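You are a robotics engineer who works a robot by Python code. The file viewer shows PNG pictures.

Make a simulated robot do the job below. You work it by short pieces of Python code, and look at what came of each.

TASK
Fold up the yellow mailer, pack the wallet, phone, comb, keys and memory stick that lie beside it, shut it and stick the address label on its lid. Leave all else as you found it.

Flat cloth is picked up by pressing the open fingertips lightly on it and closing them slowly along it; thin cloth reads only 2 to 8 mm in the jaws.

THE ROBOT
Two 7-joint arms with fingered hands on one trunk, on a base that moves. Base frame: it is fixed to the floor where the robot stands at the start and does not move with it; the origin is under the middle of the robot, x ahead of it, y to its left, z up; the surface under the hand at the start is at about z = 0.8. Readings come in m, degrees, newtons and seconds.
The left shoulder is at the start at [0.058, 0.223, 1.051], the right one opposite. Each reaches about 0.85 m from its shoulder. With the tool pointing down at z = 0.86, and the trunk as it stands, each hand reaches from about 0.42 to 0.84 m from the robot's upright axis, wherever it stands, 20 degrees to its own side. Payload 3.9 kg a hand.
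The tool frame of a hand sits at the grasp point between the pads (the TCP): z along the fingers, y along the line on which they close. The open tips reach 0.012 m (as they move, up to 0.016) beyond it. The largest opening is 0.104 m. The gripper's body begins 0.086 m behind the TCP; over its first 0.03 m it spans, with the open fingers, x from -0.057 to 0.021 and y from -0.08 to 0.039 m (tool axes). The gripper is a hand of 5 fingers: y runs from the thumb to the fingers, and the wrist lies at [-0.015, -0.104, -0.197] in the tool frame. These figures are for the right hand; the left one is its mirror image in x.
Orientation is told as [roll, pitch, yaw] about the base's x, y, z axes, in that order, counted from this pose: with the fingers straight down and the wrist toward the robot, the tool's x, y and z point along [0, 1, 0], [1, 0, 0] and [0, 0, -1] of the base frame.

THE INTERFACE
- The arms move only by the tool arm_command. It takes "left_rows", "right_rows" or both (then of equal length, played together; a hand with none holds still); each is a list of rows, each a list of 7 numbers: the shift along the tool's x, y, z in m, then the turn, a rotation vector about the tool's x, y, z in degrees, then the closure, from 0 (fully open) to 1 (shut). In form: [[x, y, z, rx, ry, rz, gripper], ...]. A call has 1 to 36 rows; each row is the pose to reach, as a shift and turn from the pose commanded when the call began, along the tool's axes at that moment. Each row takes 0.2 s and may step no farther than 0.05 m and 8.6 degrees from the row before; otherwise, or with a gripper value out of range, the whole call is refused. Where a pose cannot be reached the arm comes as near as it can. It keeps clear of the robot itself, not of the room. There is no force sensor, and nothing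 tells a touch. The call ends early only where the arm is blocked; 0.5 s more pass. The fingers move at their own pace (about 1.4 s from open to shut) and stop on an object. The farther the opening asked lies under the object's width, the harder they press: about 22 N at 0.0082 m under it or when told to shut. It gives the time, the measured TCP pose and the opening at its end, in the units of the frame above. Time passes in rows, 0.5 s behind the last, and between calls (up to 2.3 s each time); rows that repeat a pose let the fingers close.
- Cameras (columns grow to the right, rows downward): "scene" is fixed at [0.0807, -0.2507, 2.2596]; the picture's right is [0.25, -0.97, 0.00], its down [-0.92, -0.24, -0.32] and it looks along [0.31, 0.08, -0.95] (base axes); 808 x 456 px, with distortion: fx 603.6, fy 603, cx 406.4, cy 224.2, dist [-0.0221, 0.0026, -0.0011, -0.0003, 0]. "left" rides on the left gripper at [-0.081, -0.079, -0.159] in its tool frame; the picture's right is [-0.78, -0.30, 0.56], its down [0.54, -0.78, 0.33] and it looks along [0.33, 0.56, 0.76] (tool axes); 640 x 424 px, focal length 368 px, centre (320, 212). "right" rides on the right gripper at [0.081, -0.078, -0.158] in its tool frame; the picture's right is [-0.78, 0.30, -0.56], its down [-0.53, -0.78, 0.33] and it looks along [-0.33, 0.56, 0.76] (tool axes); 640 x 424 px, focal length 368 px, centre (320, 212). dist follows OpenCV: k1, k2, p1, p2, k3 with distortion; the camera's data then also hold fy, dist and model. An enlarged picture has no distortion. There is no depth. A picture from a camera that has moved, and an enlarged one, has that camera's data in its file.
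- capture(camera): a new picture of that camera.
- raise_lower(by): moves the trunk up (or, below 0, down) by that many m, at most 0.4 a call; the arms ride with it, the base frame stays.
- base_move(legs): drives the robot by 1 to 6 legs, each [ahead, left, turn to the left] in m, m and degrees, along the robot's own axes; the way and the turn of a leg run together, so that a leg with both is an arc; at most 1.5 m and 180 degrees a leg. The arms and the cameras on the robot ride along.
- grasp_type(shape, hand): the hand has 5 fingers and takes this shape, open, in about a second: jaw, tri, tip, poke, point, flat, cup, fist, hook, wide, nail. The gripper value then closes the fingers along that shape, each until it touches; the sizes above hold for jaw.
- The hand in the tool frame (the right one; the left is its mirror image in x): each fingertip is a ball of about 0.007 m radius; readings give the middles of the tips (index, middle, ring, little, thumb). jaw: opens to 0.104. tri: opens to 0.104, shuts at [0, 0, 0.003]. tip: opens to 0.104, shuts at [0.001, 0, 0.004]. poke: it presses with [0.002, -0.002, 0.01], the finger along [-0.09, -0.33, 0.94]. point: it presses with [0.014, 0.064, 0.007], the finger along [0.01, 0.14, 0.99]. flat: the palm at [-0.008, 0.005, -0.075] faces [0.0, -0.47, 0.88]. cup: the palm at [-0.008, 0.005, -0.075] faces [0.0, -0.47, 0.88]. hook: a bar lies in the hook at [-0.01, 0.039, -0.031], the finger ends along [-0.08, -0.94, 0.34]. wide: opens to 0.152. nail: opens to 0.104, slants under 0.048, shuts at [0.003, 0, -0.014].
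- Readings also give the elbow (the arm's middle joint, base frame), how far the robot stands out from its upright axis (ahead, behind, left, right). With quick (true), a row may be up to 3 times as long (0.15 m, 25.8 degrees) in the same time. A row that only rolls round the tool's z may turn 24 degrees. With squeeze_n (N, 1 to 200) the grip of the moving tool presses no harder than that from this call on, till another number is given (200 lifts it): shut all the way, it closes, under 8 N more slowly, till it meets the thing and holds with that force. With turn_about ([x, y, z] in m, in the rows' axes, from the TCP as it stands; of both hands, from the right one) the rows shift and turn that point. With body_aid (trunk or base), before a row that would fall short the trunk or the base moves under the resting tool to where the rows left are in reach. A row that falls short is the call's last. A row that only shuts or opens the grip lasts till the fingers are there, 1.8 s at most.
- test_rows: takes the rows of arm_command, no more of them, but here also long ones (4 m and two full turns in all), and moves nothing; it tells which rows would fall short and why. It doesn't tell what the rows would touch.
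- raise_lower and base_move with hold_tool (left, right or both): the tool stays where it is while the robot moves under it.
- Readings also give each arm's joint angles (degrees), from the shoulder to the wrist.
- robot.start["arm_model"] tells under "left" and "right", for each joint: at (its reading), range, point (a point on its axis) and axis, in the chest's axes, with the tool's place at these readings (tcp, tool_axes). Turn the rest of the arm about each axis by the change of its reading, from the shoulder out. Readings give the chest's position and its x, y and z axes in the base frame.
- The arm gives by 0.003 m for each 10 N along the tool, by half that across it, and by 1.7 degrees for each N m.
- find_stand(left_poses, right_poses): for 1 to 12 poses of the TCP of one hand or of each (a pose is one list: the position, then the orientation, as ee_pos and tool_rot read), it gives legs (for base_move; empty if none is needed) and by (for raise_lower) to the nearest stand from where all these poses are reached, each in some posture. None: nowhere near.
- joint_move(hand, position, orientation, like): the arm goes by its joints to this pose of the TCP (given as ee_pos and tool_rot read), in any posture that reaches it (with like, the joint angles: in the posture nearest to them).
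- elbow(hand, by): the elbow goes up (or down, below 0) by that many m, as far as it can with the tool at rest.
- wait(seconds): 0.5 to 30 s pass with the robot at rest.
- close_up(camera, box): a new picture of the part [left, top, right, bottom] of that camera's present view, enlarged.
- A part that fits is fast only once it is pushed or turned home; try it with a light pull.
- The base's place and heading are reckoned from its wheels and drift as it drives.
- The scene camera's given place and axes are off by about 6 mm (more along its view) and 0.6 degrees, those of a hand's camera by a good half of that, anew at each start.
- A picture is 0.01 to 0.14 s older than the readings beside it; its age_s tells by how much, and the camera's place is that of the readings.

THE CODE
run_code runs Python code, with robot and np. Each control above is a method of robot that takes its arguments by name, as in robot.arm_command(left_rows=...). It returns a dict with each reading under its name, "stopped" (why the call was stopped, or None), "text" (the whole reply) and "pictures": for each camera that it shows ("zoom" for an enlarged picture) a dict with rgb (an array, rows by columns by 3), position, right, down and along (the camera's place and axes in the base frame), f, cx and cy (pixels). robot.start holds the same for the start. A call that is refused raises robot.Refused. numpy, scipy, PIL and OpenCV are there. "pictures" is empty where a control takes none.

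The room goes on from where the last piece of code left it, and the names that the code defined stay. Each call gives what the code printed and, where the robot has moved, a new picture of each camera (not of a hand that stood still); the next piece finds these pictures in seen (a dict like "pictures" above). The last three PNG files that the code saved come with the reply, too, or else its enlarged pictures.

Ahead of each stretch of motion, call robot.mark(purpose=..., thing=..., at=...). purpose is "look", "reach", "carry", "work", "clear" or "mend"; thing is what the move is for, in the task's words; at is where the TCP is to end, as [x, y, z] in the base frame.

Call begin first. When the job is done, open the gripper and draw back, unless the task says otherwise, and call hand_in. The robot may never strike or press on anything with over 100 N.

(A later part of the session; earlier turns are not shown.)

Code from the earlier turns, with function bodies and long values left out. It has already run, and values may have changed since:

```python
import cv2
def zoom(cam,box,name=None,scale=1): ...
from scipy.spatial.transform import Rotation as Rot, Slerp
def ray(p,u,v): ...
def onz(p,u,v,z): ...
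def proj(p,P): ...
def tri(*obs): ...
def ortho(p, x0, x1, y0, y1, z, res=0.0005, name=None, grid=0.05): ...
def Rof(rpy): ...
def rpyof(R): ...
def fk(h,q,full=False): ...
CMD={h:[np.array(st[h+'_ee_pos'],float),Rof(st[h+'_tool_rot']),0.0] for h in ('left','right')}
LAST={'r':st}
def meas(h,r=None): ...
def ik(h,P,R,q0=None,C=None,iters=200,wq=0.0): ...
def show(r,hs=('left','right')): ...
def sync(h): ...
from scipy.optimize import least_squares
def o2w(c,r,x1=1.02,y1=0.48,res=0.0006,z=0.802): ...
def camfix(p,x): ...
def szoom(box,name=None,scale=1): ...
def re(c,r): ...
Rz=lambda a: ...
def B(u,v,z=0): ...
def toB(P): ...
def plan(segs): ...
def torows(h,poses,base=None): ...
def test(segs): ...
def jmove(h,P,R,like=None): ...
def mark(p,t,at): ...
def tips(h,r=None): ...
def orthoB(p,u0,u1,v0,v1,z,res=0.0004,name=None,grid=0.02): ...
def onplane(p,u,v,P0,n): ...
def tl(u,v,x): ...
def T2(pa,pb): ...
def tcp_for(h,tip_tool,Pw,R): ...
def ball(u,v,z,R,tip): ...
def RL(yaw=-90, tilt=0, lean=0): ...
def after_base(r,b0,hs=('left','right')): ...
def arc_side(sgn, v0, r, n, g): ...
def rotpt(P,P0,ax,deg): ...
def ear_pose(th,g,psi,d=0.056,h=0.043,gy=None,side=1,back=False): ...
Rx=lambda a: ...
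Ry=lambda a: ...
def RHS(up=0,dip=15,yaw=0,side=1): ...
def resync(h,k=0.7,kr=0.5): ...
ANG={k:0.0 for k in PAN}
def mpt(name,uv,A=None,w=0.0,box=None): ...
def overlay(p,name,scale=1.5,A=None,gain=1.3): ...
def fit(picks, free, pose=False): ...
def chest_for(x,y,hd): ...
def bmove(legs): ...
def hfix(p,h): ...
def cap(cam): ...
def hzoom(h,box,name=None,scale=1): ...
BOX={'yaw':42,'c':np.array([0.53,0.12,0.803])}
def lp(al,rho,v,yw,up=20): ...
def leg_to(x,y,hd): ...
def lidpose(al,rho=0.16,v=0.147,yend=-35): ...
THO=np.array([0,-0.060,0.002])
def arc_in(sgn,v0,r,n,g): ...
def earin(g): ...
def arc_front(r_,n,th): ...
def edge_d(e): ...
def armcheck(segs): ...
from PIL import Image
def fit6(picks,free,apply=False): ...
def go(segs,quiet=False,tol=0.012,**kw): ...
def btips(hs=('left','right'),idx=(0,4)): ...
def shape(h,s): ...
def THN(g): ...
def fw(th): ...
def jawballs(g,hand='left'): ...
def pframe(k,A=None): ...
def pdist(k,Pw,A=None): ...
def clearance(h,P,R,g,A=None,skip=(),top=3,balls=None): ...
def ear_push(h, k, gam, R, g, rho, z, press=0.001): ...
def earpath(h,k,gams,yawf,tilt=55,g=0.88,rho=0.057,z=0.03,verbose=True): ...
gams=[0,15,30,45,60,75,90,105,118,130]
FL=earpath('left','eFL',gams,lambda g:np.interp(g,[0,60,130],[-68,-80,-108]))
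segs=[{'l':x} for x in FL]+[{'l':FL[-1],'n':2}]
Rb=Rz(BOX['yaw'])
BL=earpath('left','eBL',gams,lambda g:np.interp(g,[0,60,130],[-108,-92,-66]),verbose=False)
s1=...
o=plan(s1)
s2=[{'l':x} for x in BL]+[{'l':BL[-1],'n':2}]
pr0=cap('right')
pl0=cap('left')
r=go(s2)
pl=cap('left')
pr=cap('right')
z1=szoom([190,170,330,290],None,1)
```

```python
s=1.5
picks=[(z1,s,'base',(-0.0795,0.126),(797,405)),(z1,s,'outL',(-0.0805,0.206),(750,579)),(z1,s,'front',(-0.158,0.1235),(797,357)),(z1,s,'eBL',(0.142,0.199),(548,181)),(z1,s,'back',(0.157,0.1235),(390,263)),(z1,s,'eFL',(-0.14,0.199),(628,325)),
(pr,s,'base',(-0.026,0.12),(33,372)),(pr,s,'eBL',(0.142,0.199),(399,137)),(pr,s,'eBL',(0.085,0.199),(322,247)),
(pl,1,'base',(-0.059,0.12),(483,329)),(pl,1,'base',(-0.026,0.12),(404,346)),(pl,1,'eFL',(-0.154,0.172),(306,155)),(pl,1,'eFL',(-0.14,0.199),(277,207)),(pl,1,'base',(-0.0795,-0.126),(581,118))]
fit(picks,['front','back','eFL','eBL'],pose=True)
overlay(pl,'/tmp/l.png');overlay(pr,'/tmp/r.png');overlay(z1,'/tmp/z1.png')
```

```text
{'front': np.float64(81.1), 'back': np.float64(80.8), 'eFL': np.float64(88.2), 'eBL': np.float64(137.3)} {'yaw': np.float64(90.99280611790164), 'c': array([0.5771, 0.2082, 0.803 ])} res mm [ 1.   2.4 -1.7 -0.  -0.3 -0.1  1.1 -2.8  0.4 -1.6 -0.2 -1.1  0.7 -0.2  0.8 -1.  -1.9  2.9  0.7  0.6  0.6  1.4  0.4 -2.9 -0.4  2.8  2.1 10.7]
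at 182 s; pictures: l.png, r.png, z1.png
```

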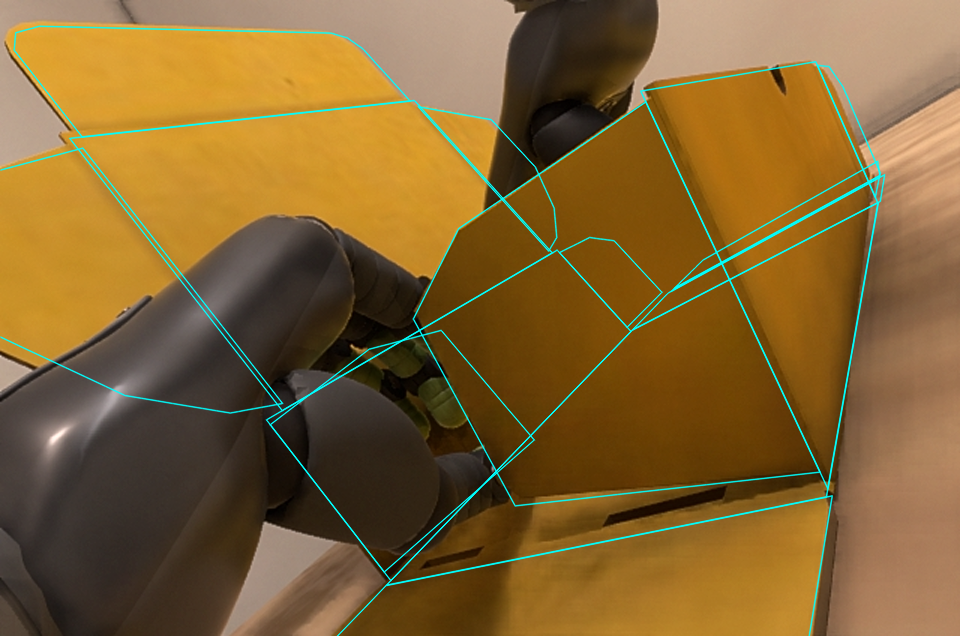

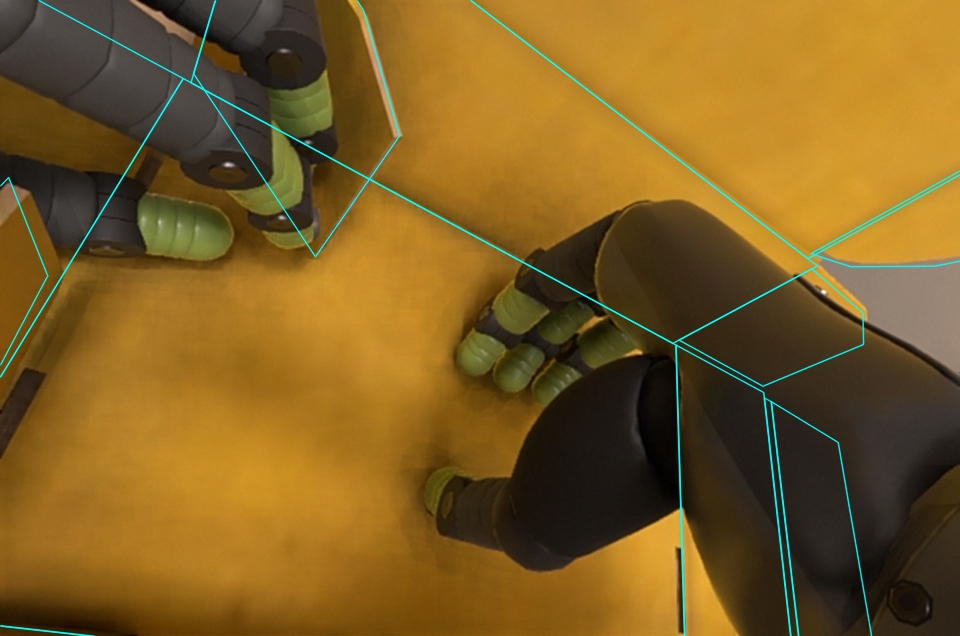

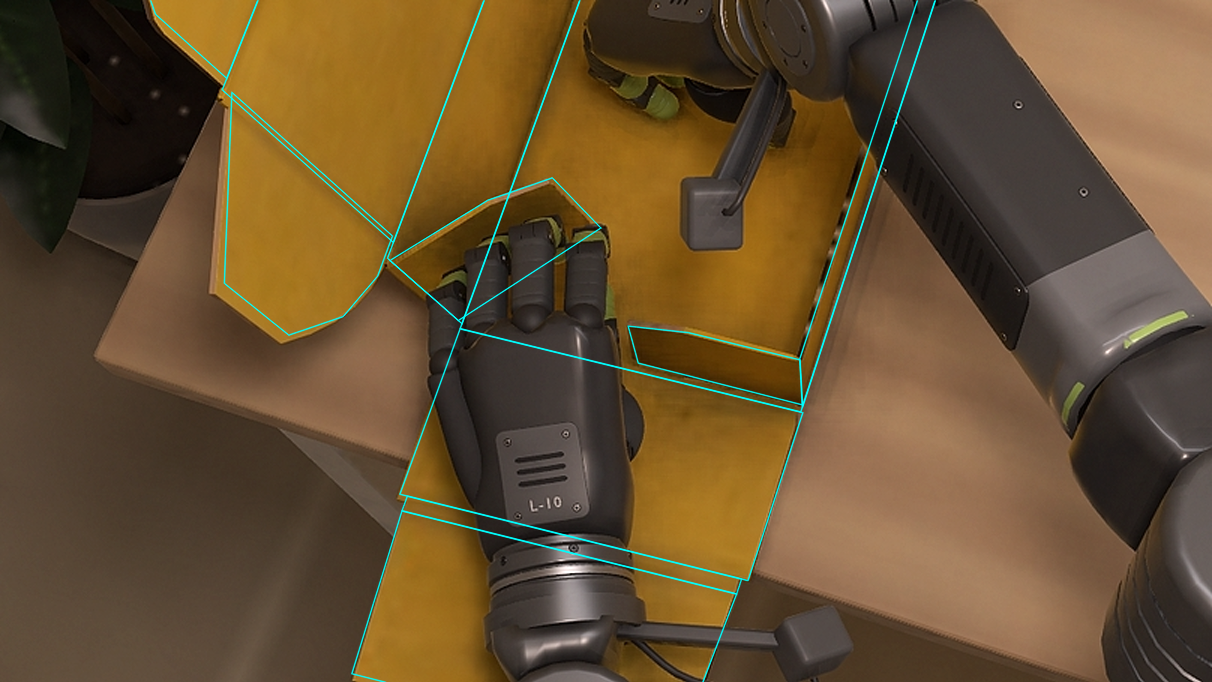

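```python
print('cam',toB(pr['position']), proj(z1,np.array([pr['position']]))*1.5, proj(pl0,np.array([pr0['position']])))
Image.fromarray(cv2.resize(pl0['rgb'],None,fx=1.5,fy=1.5)).save('/tmp/l0.png')
def jtip(g): return np.array([0.059+g*(0.007-0.059),0.0035]),np.array([-0.06+g*0.052,0.0025])
def roll_pose(F,T,g,side=1,uc=-0.010):
    # F: finger-ball centre (|v|,z); T tilt; g closure
    f,_=jtip(g); t=np.radians(T)
    yv=np.array([-np.cos(t),np.sin(t)]); zv=np.array([-np.sin(t),-np.cos(t)])
    C=np.array(F)-f[0]*yv-f[1]*zv
    return B(uc,side*C[0],C[1]),RL(-90*side,T),g
def roll_pose2(F,Th,side=1,uc=-0.010):
    d=np.array(F)-np.array(Th); g=float(np.clip((0.119-np.linalg.norm(d))/0.104,0,1)); T=np.degrees(np.arctan2(d[1],-d[0]))
    return roll_pose(F,T,g,side,uc)
def liftF(phi,r=0.14,n=0.009):
    p=np.radians(phi); return np.array([0.126+r*np.cos(p)+n*np.sin(p),r*np.sin(p)-n*np.cos(p)])
def rollF(psi,r=0.057,n=0.009):
    p=np.radians(psi); k=np.radians(min(psi*0.6,90))
    H=np.array([0.126-0.007*np.sin(k),0.08+0.007*np.cos(k)])
    return H+r*np.array([-np.sin(p),np.cos(p)])+n*np.array([np.cos(p),np.sin(p)])
ANG.update(eBL=93,flL=5)
LIFT=[]
for phi in [-2,10,22,34,46,58,70,80,90]:
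    x=roll_pose(liftF(phi,r=np.interp(phi,[0,90],[0.146,0.141])),np.interp(phi,[0,60,90],[62,64,68]),0.0); A=dict(ANG,outL=phi); LIFT.append(x)
    th=toB(x[0]+x[1]@THO)
    print(phi,toB(x[0]).round(3),'thumb',th.round(3),clearance('left',*x,A=A,top=2),ik('left',x[0],x[1])[0].round())
ROLL=[]
for psi in [15,30,45,60,75,90,105,120,135,150,165,180]:
    Th=(np.interp(psi,[0,45],[0.172,0.137]),np.interp(psi,[0,45,120,180],[0.033,0.035,0.035,0.033]))
    x=roll_pose2(rollF(psi,r=np.interp(psi,[100,180],[0.057,0.048])),Th); k=min(psi*0.6,90); A=dict(ANG,outL=90,stL=k,inL=psi-k); ROLL.append(x)
    print(psi,toB(x[0]).round(3),round(-rpyof(x[1])[1]),round(x[2],2),clearance('left',*x,A=A,top=4),clearance('right',*meas('right'),0.66,A=A,skip=('base',),top=1))
```

```text
cam [-0.0645  0.095   0.1714] [[716.8697 203.4704]] [[426.4238 -17.2087]]
-2 [-0.01   0.302 -0.065] thumb [-0.01   0.329 -0.118] [(-4.4, 'inL', 'd2'), (50.5, 'stL', 't1')] [ 28.  45. -98. 104. -90. -75. 126.]
10 [-0.01   0.301 -0.034] thumb [-0.01   0.327 -0.088] [(-2.0, 'inL', 't3'), (49.9, 'stL', 't1')] [ 29.  48. -97. 110. -88. -74. 122.]
22 [-0.01   0.294 -0.005] thumb [-0.01   0.319 -0.059] [(-1.1, 'inL', 't2'), (49.2, 'stL', 't1')] [ 30.  50. -96. 116. -86. -72. 119.]
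34 [-0.01   0.28   0.022] thumb [-0.01   0.306 -0.032] [(-0.4, 'inL', 't2'), (48.5, 'stL', 't1')] [ 33.  51. -95. 120. -82. -70. 116.]
46 [-0.01   0.262  0.046] thumb [-0.01   0.286 -0.009] [(0.0, 'inL', 't1'), (47.9, 'stL', 't1')] [ 35.  50. -93. 122. -78. -68. 113.]
58 [-0.01   0.238  0.065] thumb [-0.01   0.263  0.01 ] [(-0.1, 'inL', 't1'), (47.2, 'stL', 't1')] [ 38.  49. -90. 123. -74. -66. 111.]
70 [-0.01   0.211  0.078] thumb [-0.01   0.234  0.023] [(-0.2, 'inL', 't1'), (46.6, 'stL', 't1')] [ 41.  47. -88. 120. -71. -64. 110.]
80 [-0.01   0.186  0.085] thumb [-0.01   0.208  0.029] [(-0.2, 'inL', 't1'), (46.2, 'stL', 't1')] [ 43.  45. -87. 117. -70. -63. 111.]
90 [-0.01   0.16   0.088] thumb [-0.01   0.181  0.031] [(-0.3, 'inL', 't1'), (45.0, 'outL', 't4')] [ 45.  42. -86. 112. -70. -61. 113.]
15 [-0.01   0.143  0.091] 69 0.01 [(-0.3, 'inL', 't1'), (25.7, 'outL', 't4'), (25.9, 'eFL', 't4'), (36.6, 'eBL', 't4')] [(-1.6, 'inL', 'cam')]
30 [-0.01   0.129  0.089] 67 0.03 [(-0.3, 'inL', 't1'), (14.0, 'outL', 't4'), (14.2, 'eFL', 't4'), (26.5, 'eBL', 't4')] [(6.8, 'inL', 'cam')]
45 [-0.01   0.116  0.086] 64 0.1 [(-0.3, 'inL', 't1'), (2.3, 'outL', 't4'), (2.5, 'eFL', 't4'), (17.5, 'eBL', 't4')] [(25.6, 'inL', 'cam')]
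60 [-0.01   0.11   0.081] 55 0.13 [(-0.3, 'inL', 't1'), (2.1, 'outL', 't4'), (2.3, 'eFL', 't4'), (17.4, 'eBL', 't4')] [(22.1, 'inL', 'b')]
75 [-0.01   0.105  0.074] 47 0.18 [(-0.2, 'inL', 't1'), (2.0, 'outL', 't4'), (2.2, 'eFL', 't4'), (17.3, 'eBL', 't4')] [(21.2, 'inL', 'b')]
90 [-0.01   0.102  0.067] 38 0.24 [(-0.2, 'inL', 't1'), (1.8, 'outL', 't4'), (2.0, 'eFL', 't4'), (17.2, 'eBL', 't4')] [(17.5, 'inL', 'q4')]
105 [-0.01   0.101  0.059] 30 0.32 [(-0.2, 'inL', 't1'), (1.6, 'outL', 't4'), (1.8, 'eFL', 't4'), (17.1, 'eBL', 't4')] [(22.2, 'inL', 'q4')]
120 [-0.01   0.103  0.052] 22 0.42 [(-0.1, 'inL', 't1'), (1.4, 'outL', 't4'), (1.6, 'eFL', 't4'), (17.0, 'eBL', 't4')] [(31.0, 'inL', 'p4')]
135 [-0.01   0.106  0.046] 14 0.53 [(-0.1, 'inL', 't1'), (1.2, 'outL', 't4'), (1.4, 'eFL', 't4'), (16.8, 'eBL', 't4')] [(31.2, 'front', 'p4')]
150 [-0.01   0.111  0.041] 7 0.65 [(0.0, 'inL', 't1'), (1.1, 'outL', 't4'), (1.3, 'eFL', 't4'), (15.7, 'stL', 'p4')] [(31.2, 'front', 'p4')]
165 [-0.01   0.117  0.037] 1 0.76 [(0.1, 'inL', 't1'), (1.0, 'outL', 't4'), (1.2, 'eFL', 't4'), (14.5, 'eBL', 't2')] [(31.2, 'front', 'p4')]
180 [-0.01   0.123  0.036] -2 0.88 [(0.2, 'inL', 't1'), (1.0, 'outL', 't4'), (1.2, 'eFL', 't4'), (2.2, 'eBL', 't2')] [(31.2, 'front', 'p4')]
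at 182 s; pictures: l0.png
```

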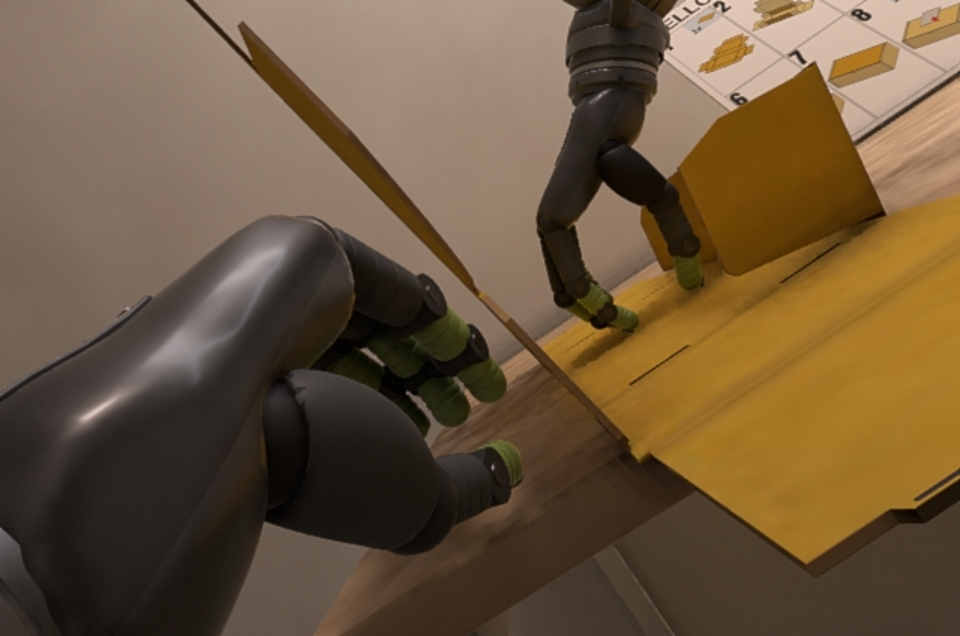

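```python
Rb=Rz(BOX['yaw'])
# lean the holder about its contact line
ax=CMD['right'][1][:,1]; piv=CMD['right'][0]+CMD['right'][1]@np.array([-0.006,0,0.0])
for sg in (1,-1):
    Q=Rot.from_rotvec(ax*np.radians(5*sg)).as_matrix()
    if toB(piv+Q@np.array([0,0,0.2]))[1]<toB(piv)[1]: break
Rh2=Q@CMD['right'][1]; Ph2=piv+Q@(CMD['right'][0]-piv)
U0=LIFT[0][0]+Rb@np.array([0,0,-0.009])
s1=[{'l':(B(0.02,0.112,0.03),RL(-74,55),0.88)},{'l':(B(0.022,0.135,0.03),RL(-82,55),0.88)},{'l':(B(0.024,0.16,0.031),RL(-89,56),0.88)},
    {'l':(B(0.005,0.255,0.035),RL(-90,60),0.7),'r':(Ph2,Rh2,None),'v':0.05},{'l':(B(-0.01,0.338,0.02),RL(-90,62),0.45),'v':0.05},{'l':(B(-0.01,0.342,-0.072),RL(-90,62),0.0),'n':3},{'l':(U0,RL(-90,62),0.0),'n':2}]
test(s1); o=plan(s1)
print([(clearance('left',*x,top=1)[0]) for i,x in enumerate(o['left'])])
```

```text
12 rows: every row is in reach
left fingertips at the last pose, as now bent (base frame): [[0.285, 0.188, 0.74], [0.285, 0.205, 0.739], [0.282, 0.222, 0.742], [0.271, 0.237, 0.749], [0.271, 0.194, 0.716]]
right fingertips at the last pose, as now bent (base frame): [[0.571, 0.228, 0.803], [0.589, 0.228, 0.802], [0.605, 0.226, 0.803], [0.622, 0.225, 0.814], [0.571, 0.179, 0.803]]
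[(-7.5, 'eBL', 't4'), (-5.2, 'eBL', 't0'), (7.1, 'outL', 'd4'), (5.5, 'inL', 't4'), (3.2, 'inL', 't4'), (10.8, 'inL', 't4'), (49.0, 'inL', 't1'), (28.8, 'inL', 't1'), (16.4, 'inL', 't1'), (22.7, 'inL', 't1'), (11.9, 'inL', 't2'), (6.2, 'inL', 't3')]
at 182 s; pictures: scene
```

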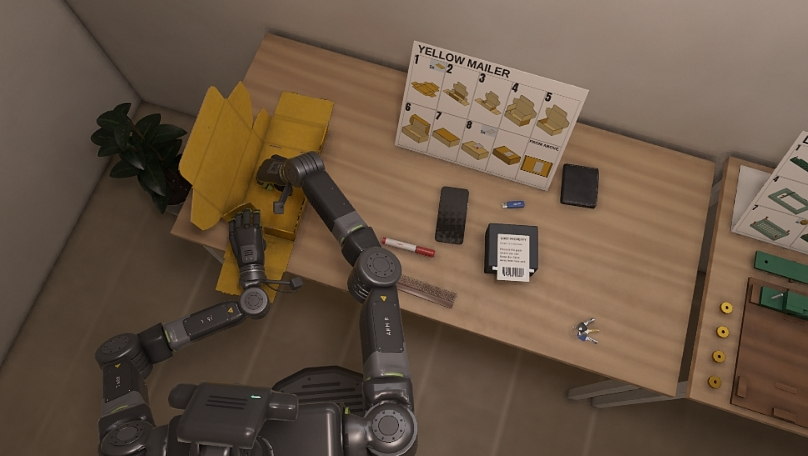

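```python
s1[3]['l']=(B(0.005,0.255,0.044),RL(-90,60),0.7); s1[4]['l']=(B(-0.01,0.338,0.028),RL(-90,62),0.45)
mark('reach','left side wall of the mailer',U0)
r=go(s1,tol=0.016); btips(idx=(0,1,2,4))
pl=cap('left'); pr=cap('right'); z1=szoom([190,170,330,310],None,1)
overlay(pl,'/tmp/l.png');overlay(pr,'/tmp/r.png');overlay(z1,'/tmp/z1.png')
```

```text
left [0.276  0.193  0.7305] [-0.2, -62.0, 1.1] gap 0.0963 err mm [1.1 0.  1. ] deg [-0.1 -0.  -0.1] q [25.0, 44.9, -94.9, 102.1, -91.8, -73.0, 127.9]
right [0.5758 0.2074 0.8151] [4.4, 0.0, 80.1] gap 0.0357 err mm [0.9 1.  8.1] deg [-0.1 -0.6  0.1] q [77.1, -2.8, -65.5, 23.3, 89.0, -58.0, -44.5]
left [array([-0.0152,  0.2714, -0.0216]), array([ 0.0011,  0.2695, -0.0223]), array([ 0.0176,  0.2712, -0.0202]), array([-0.0098,  0.3275, -0.126 ])]
right [array([0.0234, 0.0027, 0.0091]), array([ 0.0213, -0.0139,  0.0091]), array([ 0.0184, -0.0292,  0.0089]), array([-0.0286,  0.0036,  0.0091])]
at 186 s; pictures: scene, right, left, l.png, r.png, z1.png
```

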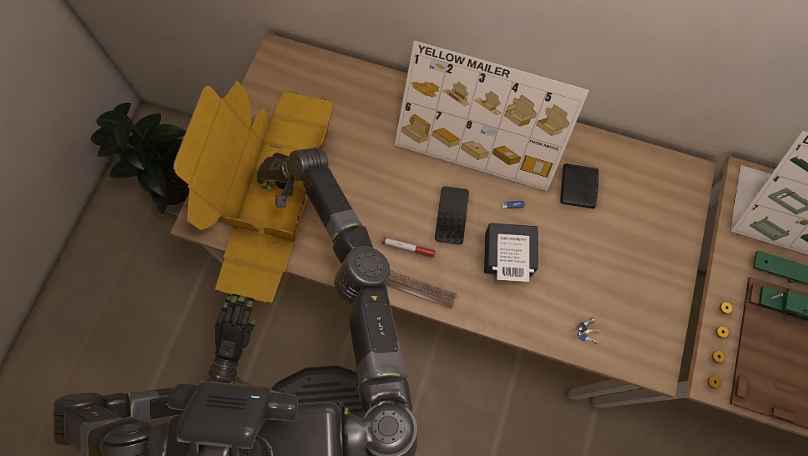

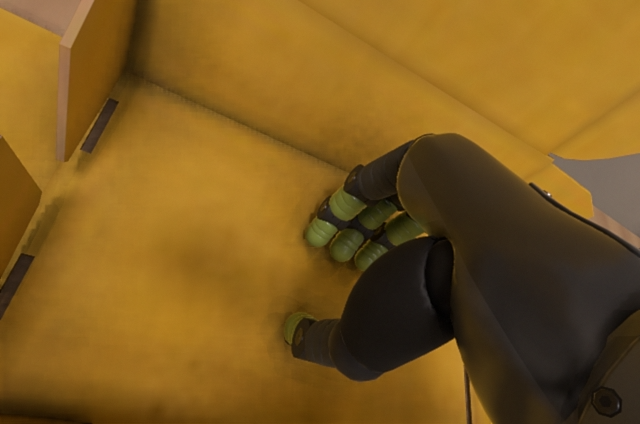

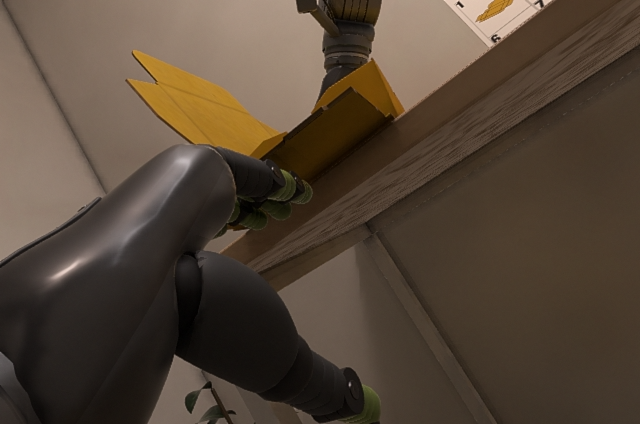

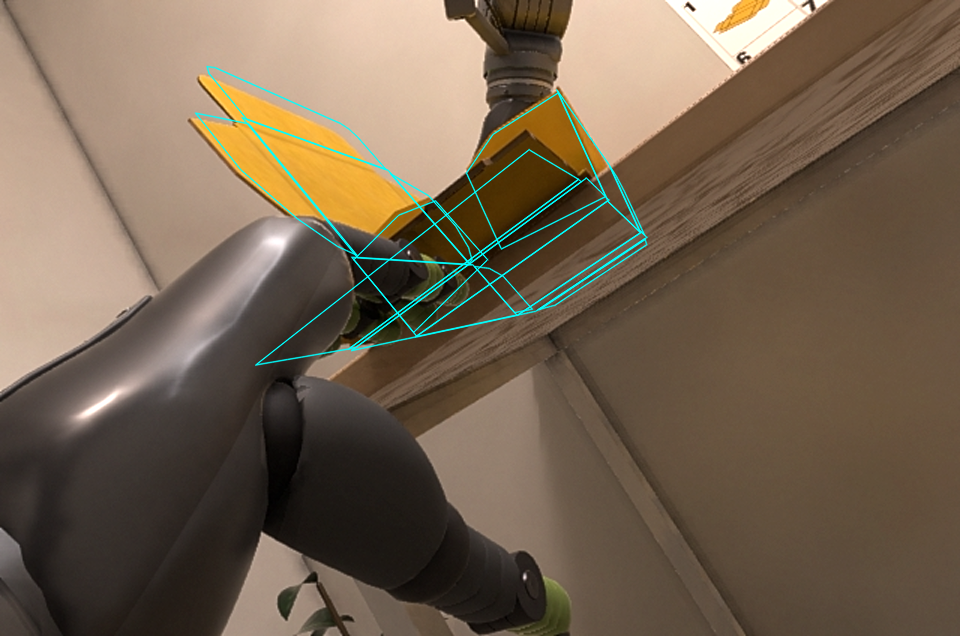

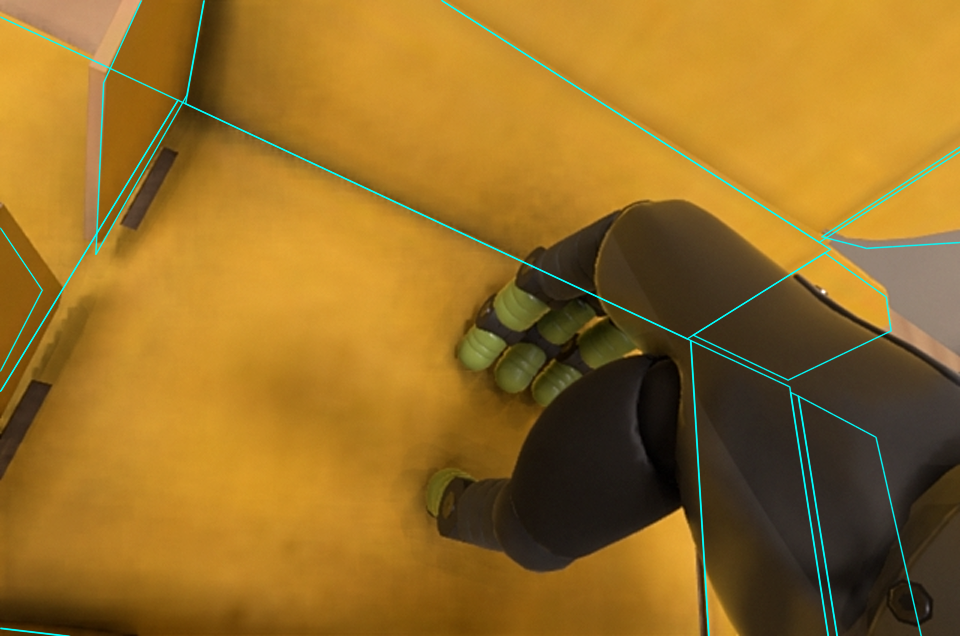

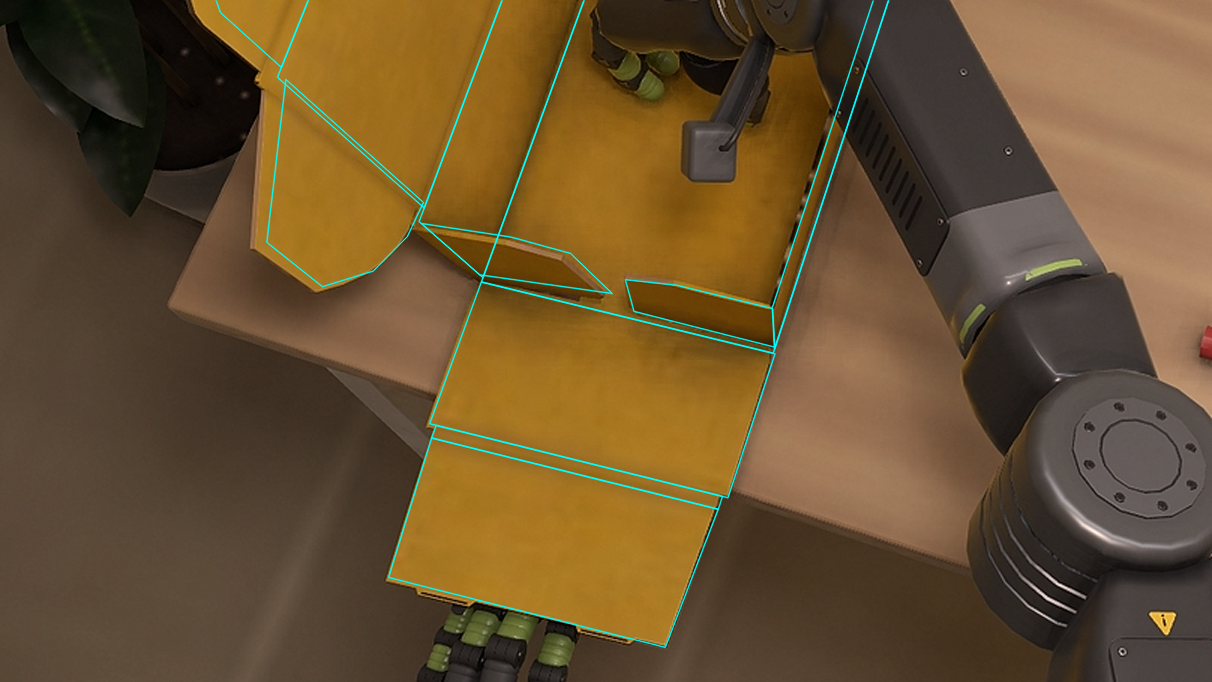

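```python
ANG.update(back=77.5,eBL=90,eFL=89,front=81,flL=0)
mark('work','left side wall of the mailer',ROLL[-1][0])
segs=[{'l':x} for x in LIFT]+[{'l':x} for x in ROLL[:4]]
r=go(segs); show(r,['right']); btips(idx=(0,1,2,4),hs=['left'])
ANG.update(outL=90,stL=36,inL=24)
pl=cap('left'); pr=cap('right'); z1=szoom([190,170,330,310],None,1)
overlay(pl,'/tmp/l.png');overlay(pr,'/tmp/r.png');overlay(z1,'/tmp/z1.png')
```

```text
left [0.4678 0.1975 0.883 ] [0.0, -55.1, 0.9] gap 0.0902 err mm [ 0.1  1.2 -0.9] deg [-0.   0.3 -0.1] q [51.0, 38.9, -81.8, 110.0, -45.4, -52.7, 100.1]
right [0.5757 0.2076 0.8151] [4.4, 0.0, 80.1] gap 0.0357 err mm [0.8 1.2 8.1] deg [-0.1 -0.6  0.1] q [77.0, -3.0, -65.5, 22.9, 89.1, -58.0, -44.8]
left [array([-0.0149,  0.0785,  0.1141]), array([0.0023, 0.0759, 0.12  ]), array([0.0198, 0.0789, 0.1226]), array([-0.009 ,  0.1306,  0.0406])]
at 189 s; pictures: scene, left, l.png, r.png, z1.png
```

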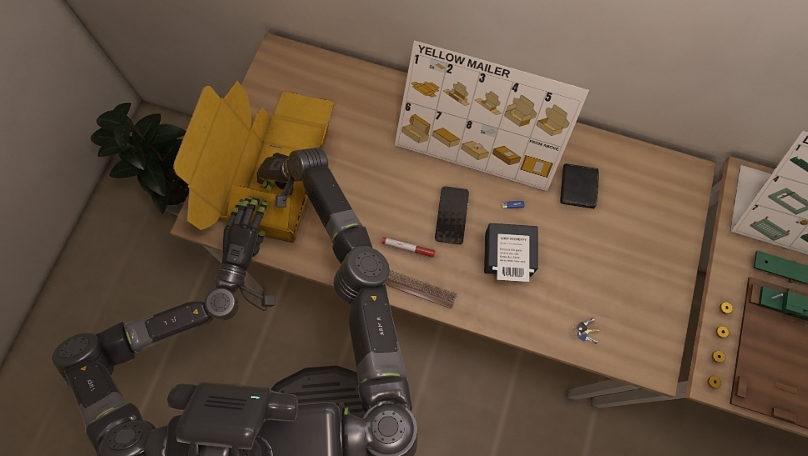

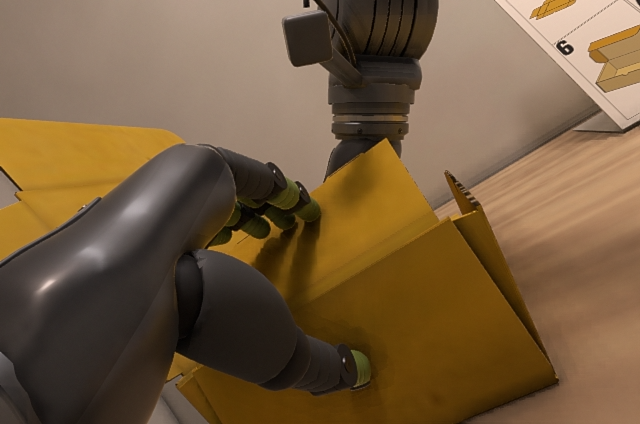

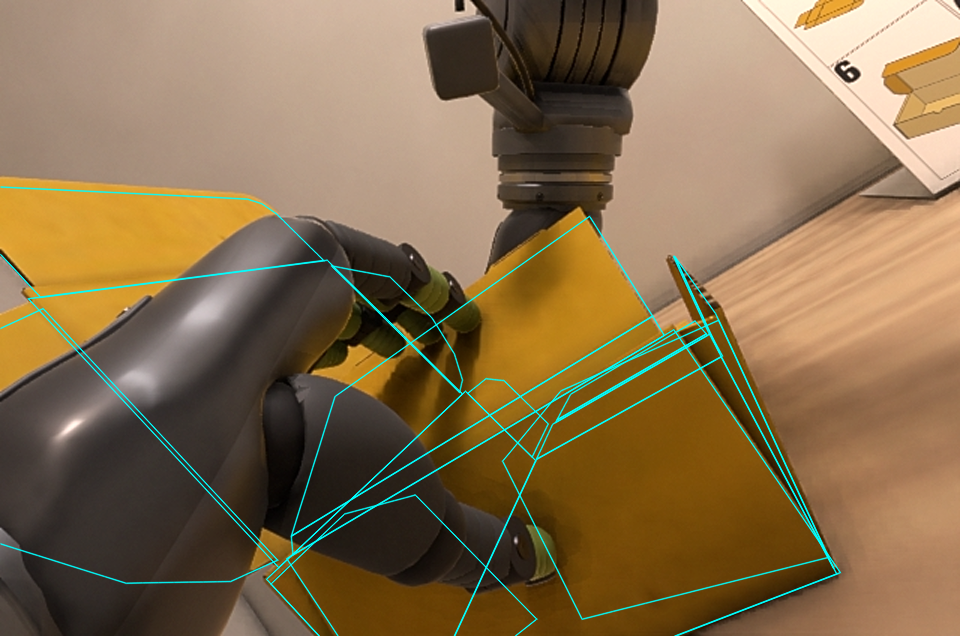

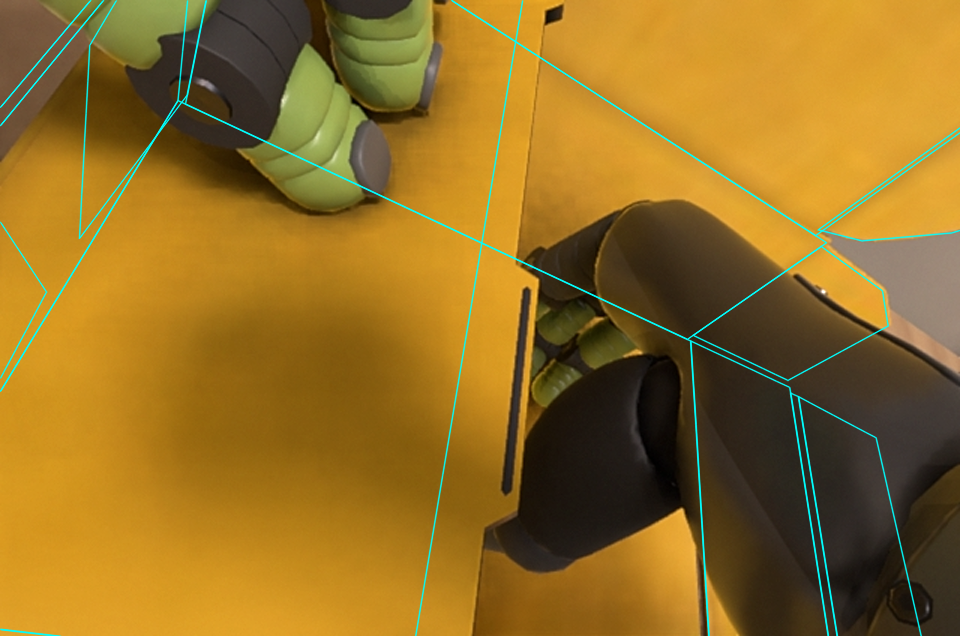

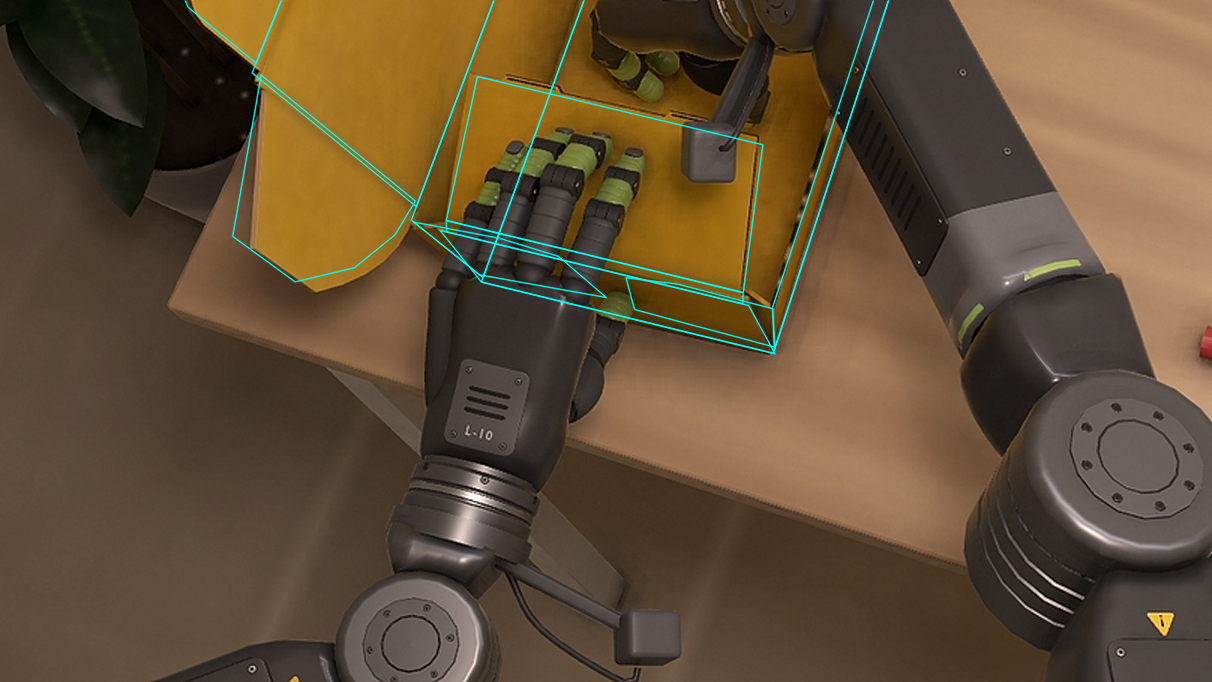

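```python
print(LAST['r']['left_fingertips'],CMD['left'][2])
s=1.5
picks=[(pl,s,'outL',(-0.0805,0.206),(675,327)),(pl,s,'inL',(-0.0737,0.288),(582,208)),(pl,s,'base',(-0.0795,0.126),(838,572)),(pl,s,'front',(-0.158,0.1235),(714,320)),
(pr,s,'inL',(-0.025,0.288),(519,263)),(pr,s,'inL',(-0.06,0.288),(486,527)),(z1,s,'inL',(0.0737,0.288),(471,74)),(z1,s,'inL',(-0.0737,0.288),(759,137)),(z1,s,'base',(-0.0795,0.126),(774,352)),(z1,s,'outL',(-0.0805,0.206),(747,296))]
b0=dict(BOX); fit(picks,['outL','stL','inL','front'],pose=True)
overlay(pl,'/tmp/l.png');overlay(pr,'/tmp/r.png')
print(b0); btips(idx=(0,1,2,4),hs=['left'])
```

```text
[[-0.0061, 0.0457, 0.0059], [0.0111, 0.052, 0.0046], [0.0286, 0.0524, 0.0006], [0.0437, 0.0517, -0.0159], [-0.0002, -0.0444, 0.0052]] 0.1285013806060583
{'outL': np.float64(95.6), 'stL': np.float64(50.6), 'inL': np.float64(-0.8), 'front': np.float64(81.0)} {'yaw': np.float64(92.61599791793813), 'c': array([0.5732, 0.2115, 0.803 ])} res mm [-1.6 -1.   0.5  3.6 -1.2  0.6 -1.3 -3.2 -2.3 -4.2 -0.6  3.5  0.7 -1.7  0.7 -3.  -1.6  1.3  2.6 -2.8]
{'yaw': np.float64(90.99280611790164), 'c': array([0.5771, 0.2082, 0.803 ])}
left [array([-0.0162,  0.0751,  0.1141]), array([0.0009, 0.072 , 0.12  ]), array([0.0185, 0.0746, 0.1226]), array([-0.0087,  0.127 ,  0.0406])]
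at 189 s; pictures: l.png, r.png
```

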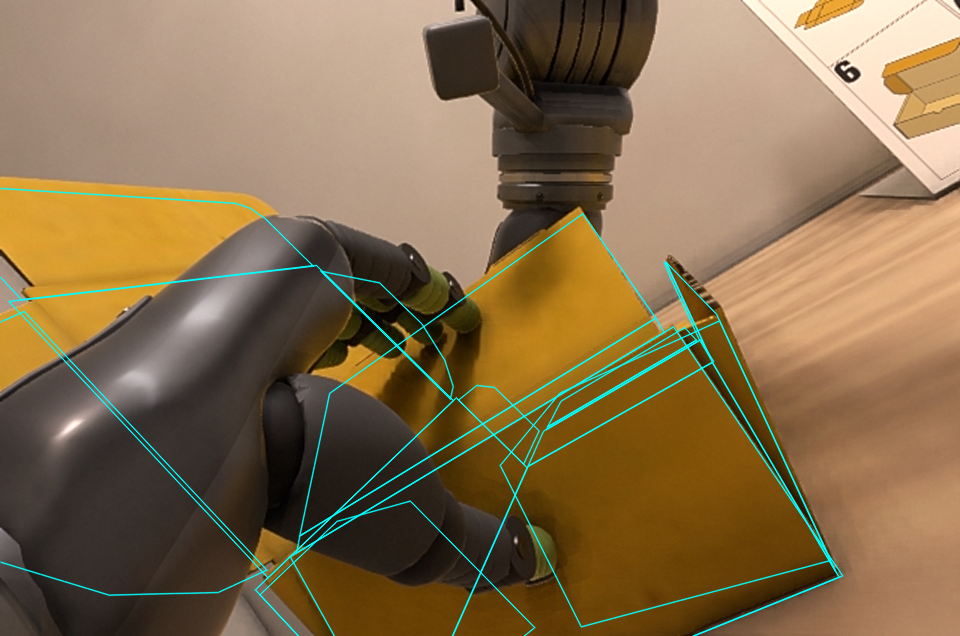

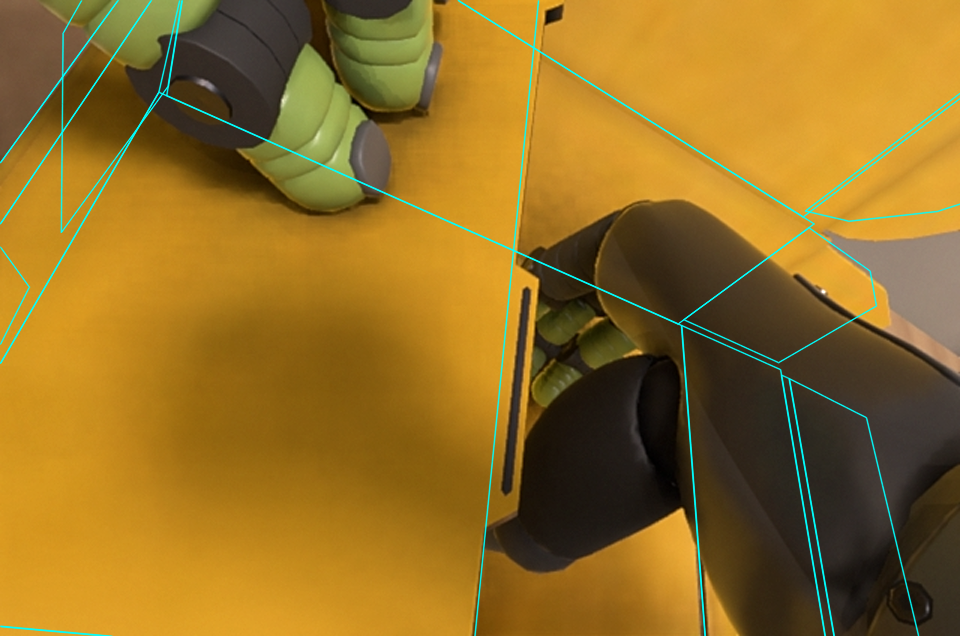

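```python
BOX.update(b0)
ROLL=[]
for psi in [72,86,100,114,128,142]:
    Th=(np.interp(psi,[60,90],[0.139,0.141]),0.035)
    x=roll_pose2(rollF(psi,r=np.interp(psi,[100,180],[0.058,0.048]),n=0.010),Th); ROLL.append(x)
r=go([{'l':x} for x in ROLL]); show(r,['right']); btips(idx=(0,1,2,4),hs=['left']); print(r['left_fingertips'],CMD['left'][2])
ANG.update(outL=90,stL=90,inL=52)
pl=cap('left'); pr=cap('right'); z1=szoom([190,170,330,310],None,1)
overlay(pl,'/tmp/l.png');overlay(pr,'/tmp/r.png');overlay(z1,'/tmp/z1.png')
```

```text
!! t: 191.2
left_ee_pos: [0.4709, 0.1965, 0.8623]
left_tool_rot: [-0.1, -11.9, 0.7]
left_finger_gap: 0.0808
left_shape: jaw
left_fingertips: [[-0.0046, 0.0466, 0.0041], [0.0104, 0.0507, 0.0032], [0.0288, 0.0443, 0.0005], [0.0424, 0.0464, -0.0134], [-0.0005, -0.0421, 0.0047]]
left_joint angles: [77.2, 33.6, -87.9, 103.9, 31.9, -59.4, 65.1]
left_elbow: [0.124, 0.4279, 1.0579]
right_ee_pos: [0.5742, 0.2065, 0.8134]
right_tool_rot: [4.3, -0.1, 80.0]
right_finger_gap: 0.0358
right_shape: jaw
right_fingertips: [[0.0062, 0.0241, 0.0049], [-0.0109, 0.0235, 0.0029], [-0.0265, 0.0246, 0.0012], [-0.0437, 0.
left [0.4709 0.1965 0.8623] [-0.1, -11.9, 0.7] gap 0.0808 err mm [ 3.5  0.2 15.7] deg [-0.1 -2.6 -0.3] q [77.2, 33.6, -87.9, 103.9, 31.9, -59.4, 65.1]
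Traceback (most recent call last):
  File "code100", line 6, in <module>
    r=go([{'l':x} for x in ROLL]); show(r,['right']); btips(idx=(0,1,2,4),hs=['left']); print(r['left_fingertips'],CMD['left'][2])
  File "code81", line 10, in go
    print('!!',r['text'][:600]); show(r,list(out)); raise RuntimeError('fell short')
                                                    ^^^^^^^^^^^^^^^^^^^^^^^^^^^^^^^^
RuntimeError: fell short
at 191 s; pictures: scene, left
```

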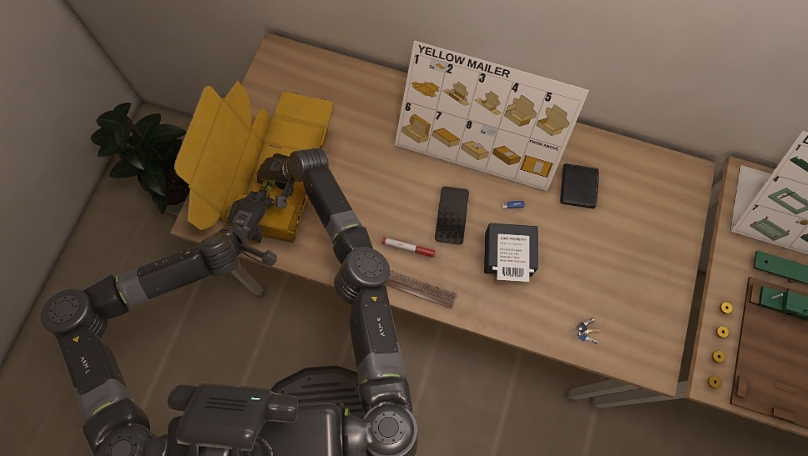

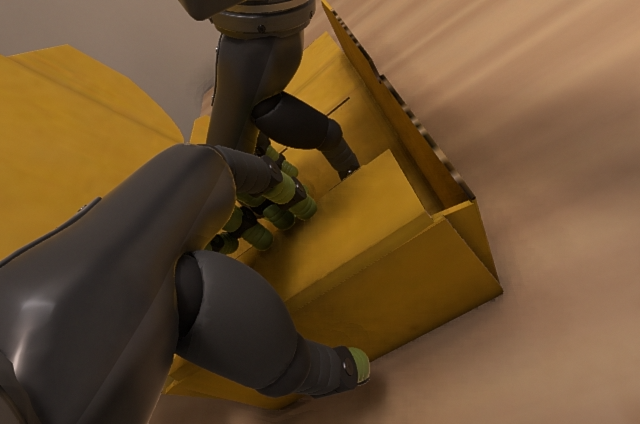

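```python
r=LAST['r']; print(r.get('stopped')); btips(idx=range(5)); print(CMD['left'][2], toB(CMD['left'][0]), toB(meas('left')[0]))
pl=cap('left'); pr=cap('right'); z1=szoom([215,175,315,255],'/tmp/z1.png',1)
zl=hzoom('left',[200,120,540,400],'/tmp/l.png',1.6)
Image.fromarray(cv2.resize(pr['rgb'],None,fx=1.5,fy=1.5)).save('/tmp/r.png')
```

```text
None
left [array([-0.0147,  0.06  ,  0.0649]), array([0.0003, 0.056 , 0.0666]), array([0.0187, 0.0628, 0.0679]), array([0.0324, 0.0635, 0.0819]), array([-0.0101,  0.1466,  0.046 ])]
right [array([0.0233, 0.0047, 0.006 ]), array([ 0.0194, -0.012 ,  0.0067]), array([ 0.0175, -0.0276,  0.0073]), array([ 0.0163, -0.0459,  0.0201]), array([-0.0284,  0.0048,  0.0077])]
0.536954920574298 [-0.01    0.1099  0.0436] [-0.0098  0.1064  0.0593]
at 194 s; pictures: z1.png, l.png, r.png
```

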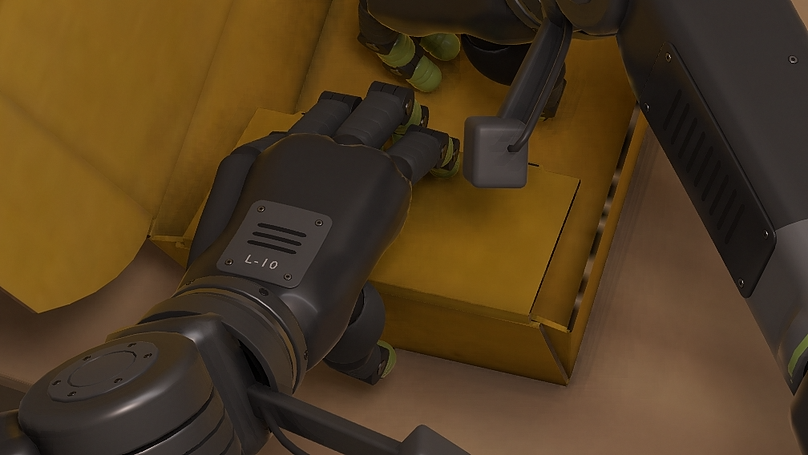

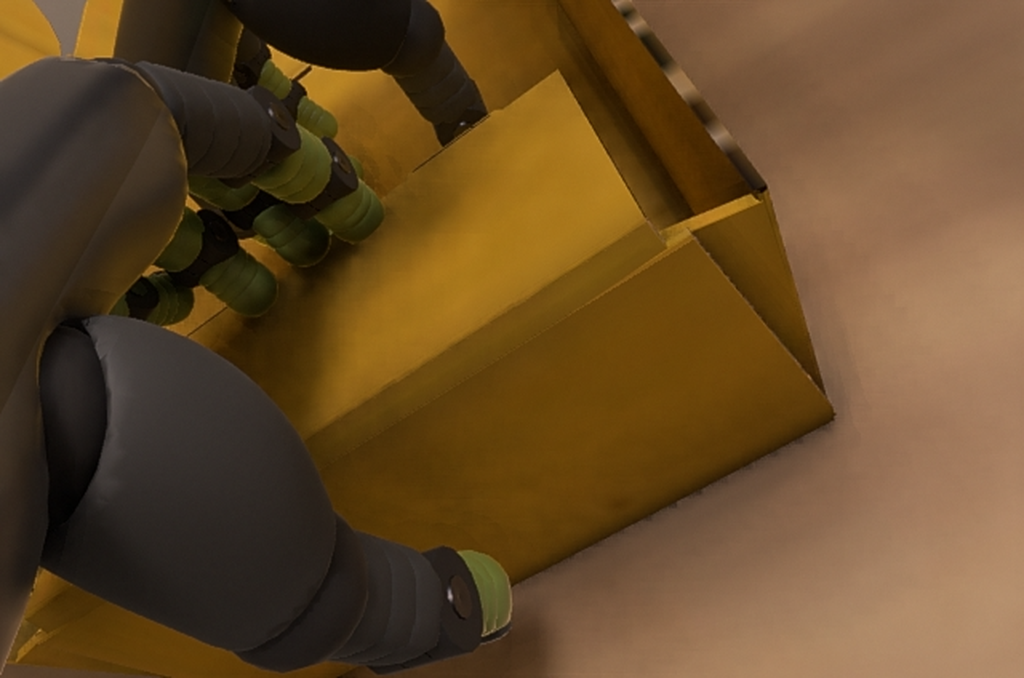

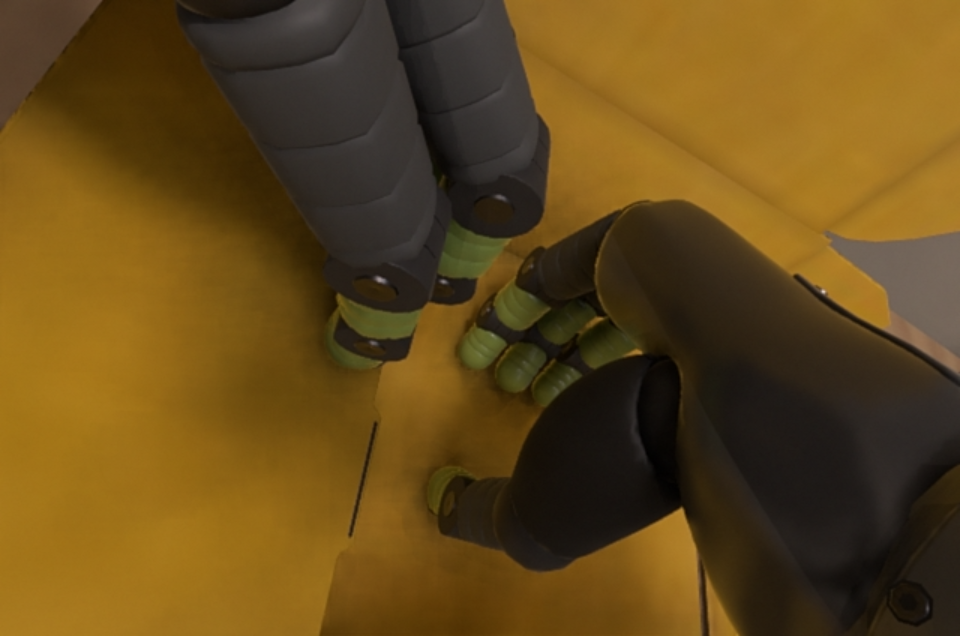

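```python
def T2(a,b):
    (p1,s1,x1),(p2,s2,x2)=a,b
    o=least_squares(lambda X: np.r_[(proj(p1,X[None])[0]-np.array(x1)/s1)/p1['f']*np.linalg.norm(X-p1['position']),(proj(p2,X[None])[0]-np.array(x2)/s2)/p2['f']*np.linalg.norm(X-p2['position'])]*1000,B(0,0.1,0.05))
    return toB(o.x).round(4),o.fun.round(1)
def onU(p,s,px,u):
    o=least_squares(lambda X: proj(p,B(u,X[0],X[1])[None])[0]-np.array(px)/s,[0.1,0.05]); return np.r_[u,o.x].round(4)
def onV(p,s,px,v):
    o=least_squares(lambda X: proj(p,B(X[0],v,X[1])[None])[0]-np.array(px)/s,[0.0,0.05]); return np.array([o.x[0],v,o.x[1]]).round(4)
def onZ(p,s,px,z):
    o=least_squares(lambda X: proj(p,B(X[0],X[1],z)[None])[0]-np.array(px)/s,[0.0,0.0]); return np.r_[o.x,z].round(4)
print('base corner',onZ(zl,1.6,(833,415),0),onZ(z1,1,(567,384),0))
print('wall top',T2((zl,1.6,(692,236)),(z1,1,(538,323))),onU(zl,1.6,(692,236),-0.0805))
print('h2',onU(zl,1.6,(668,248),-0.0775),'h3',onU(zl,1.6,(648,220),-0.0775))
print('tip',T2((zl,1.6,(557,70)),(z1,1,(579,178))),onU(zl,1.6,(557,70),-0.0737))
print('front top',T2((zl,1.6,(765,190)),(z1,1,(572,331))))
print('back top',onZ(z1,1,(149,236),0.077),'tipB',onU(z1,1,(258,109),0.0737))
z2=szoom([220,205,260,235],'/tmp/z2.png',1)
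z3=szoom([275,215,305,245],'/tmp/z3.png',1)
zl2=hzoom('left',[130,330,290,424],'/tmp/l2.png',1.3)
```

```text
base corner [-0.0799  0.1237  0.    ] [-0.079   0.1268  0.    ]
wall top (array([-0.0808,  0.1259,  0.0837]), array([-0.5,  0. ,  0.4,  0.3])) [-0.0805  0.1201  0.0756]
h2 [-0.0775  0.1278  0.0864] h3 [-0.0775  0.1247  0.0909]
tip (array([-0.0725,  0.0524,  0.0651]), array([-0.2,  0.1,  0.2,  0.1])) [-0.0737  0.0611  0.0723]
front top (array([-0.0942,  0.1245,  0.0815]), array([ 0.6,  0. , -0.5, -0.5]))
back top [0.0952 0.1271 0.077 ] tipB [0.0737 0.0561 0.0655]
at 196 s; pictures: z2.png, z3.png, l2.png
```

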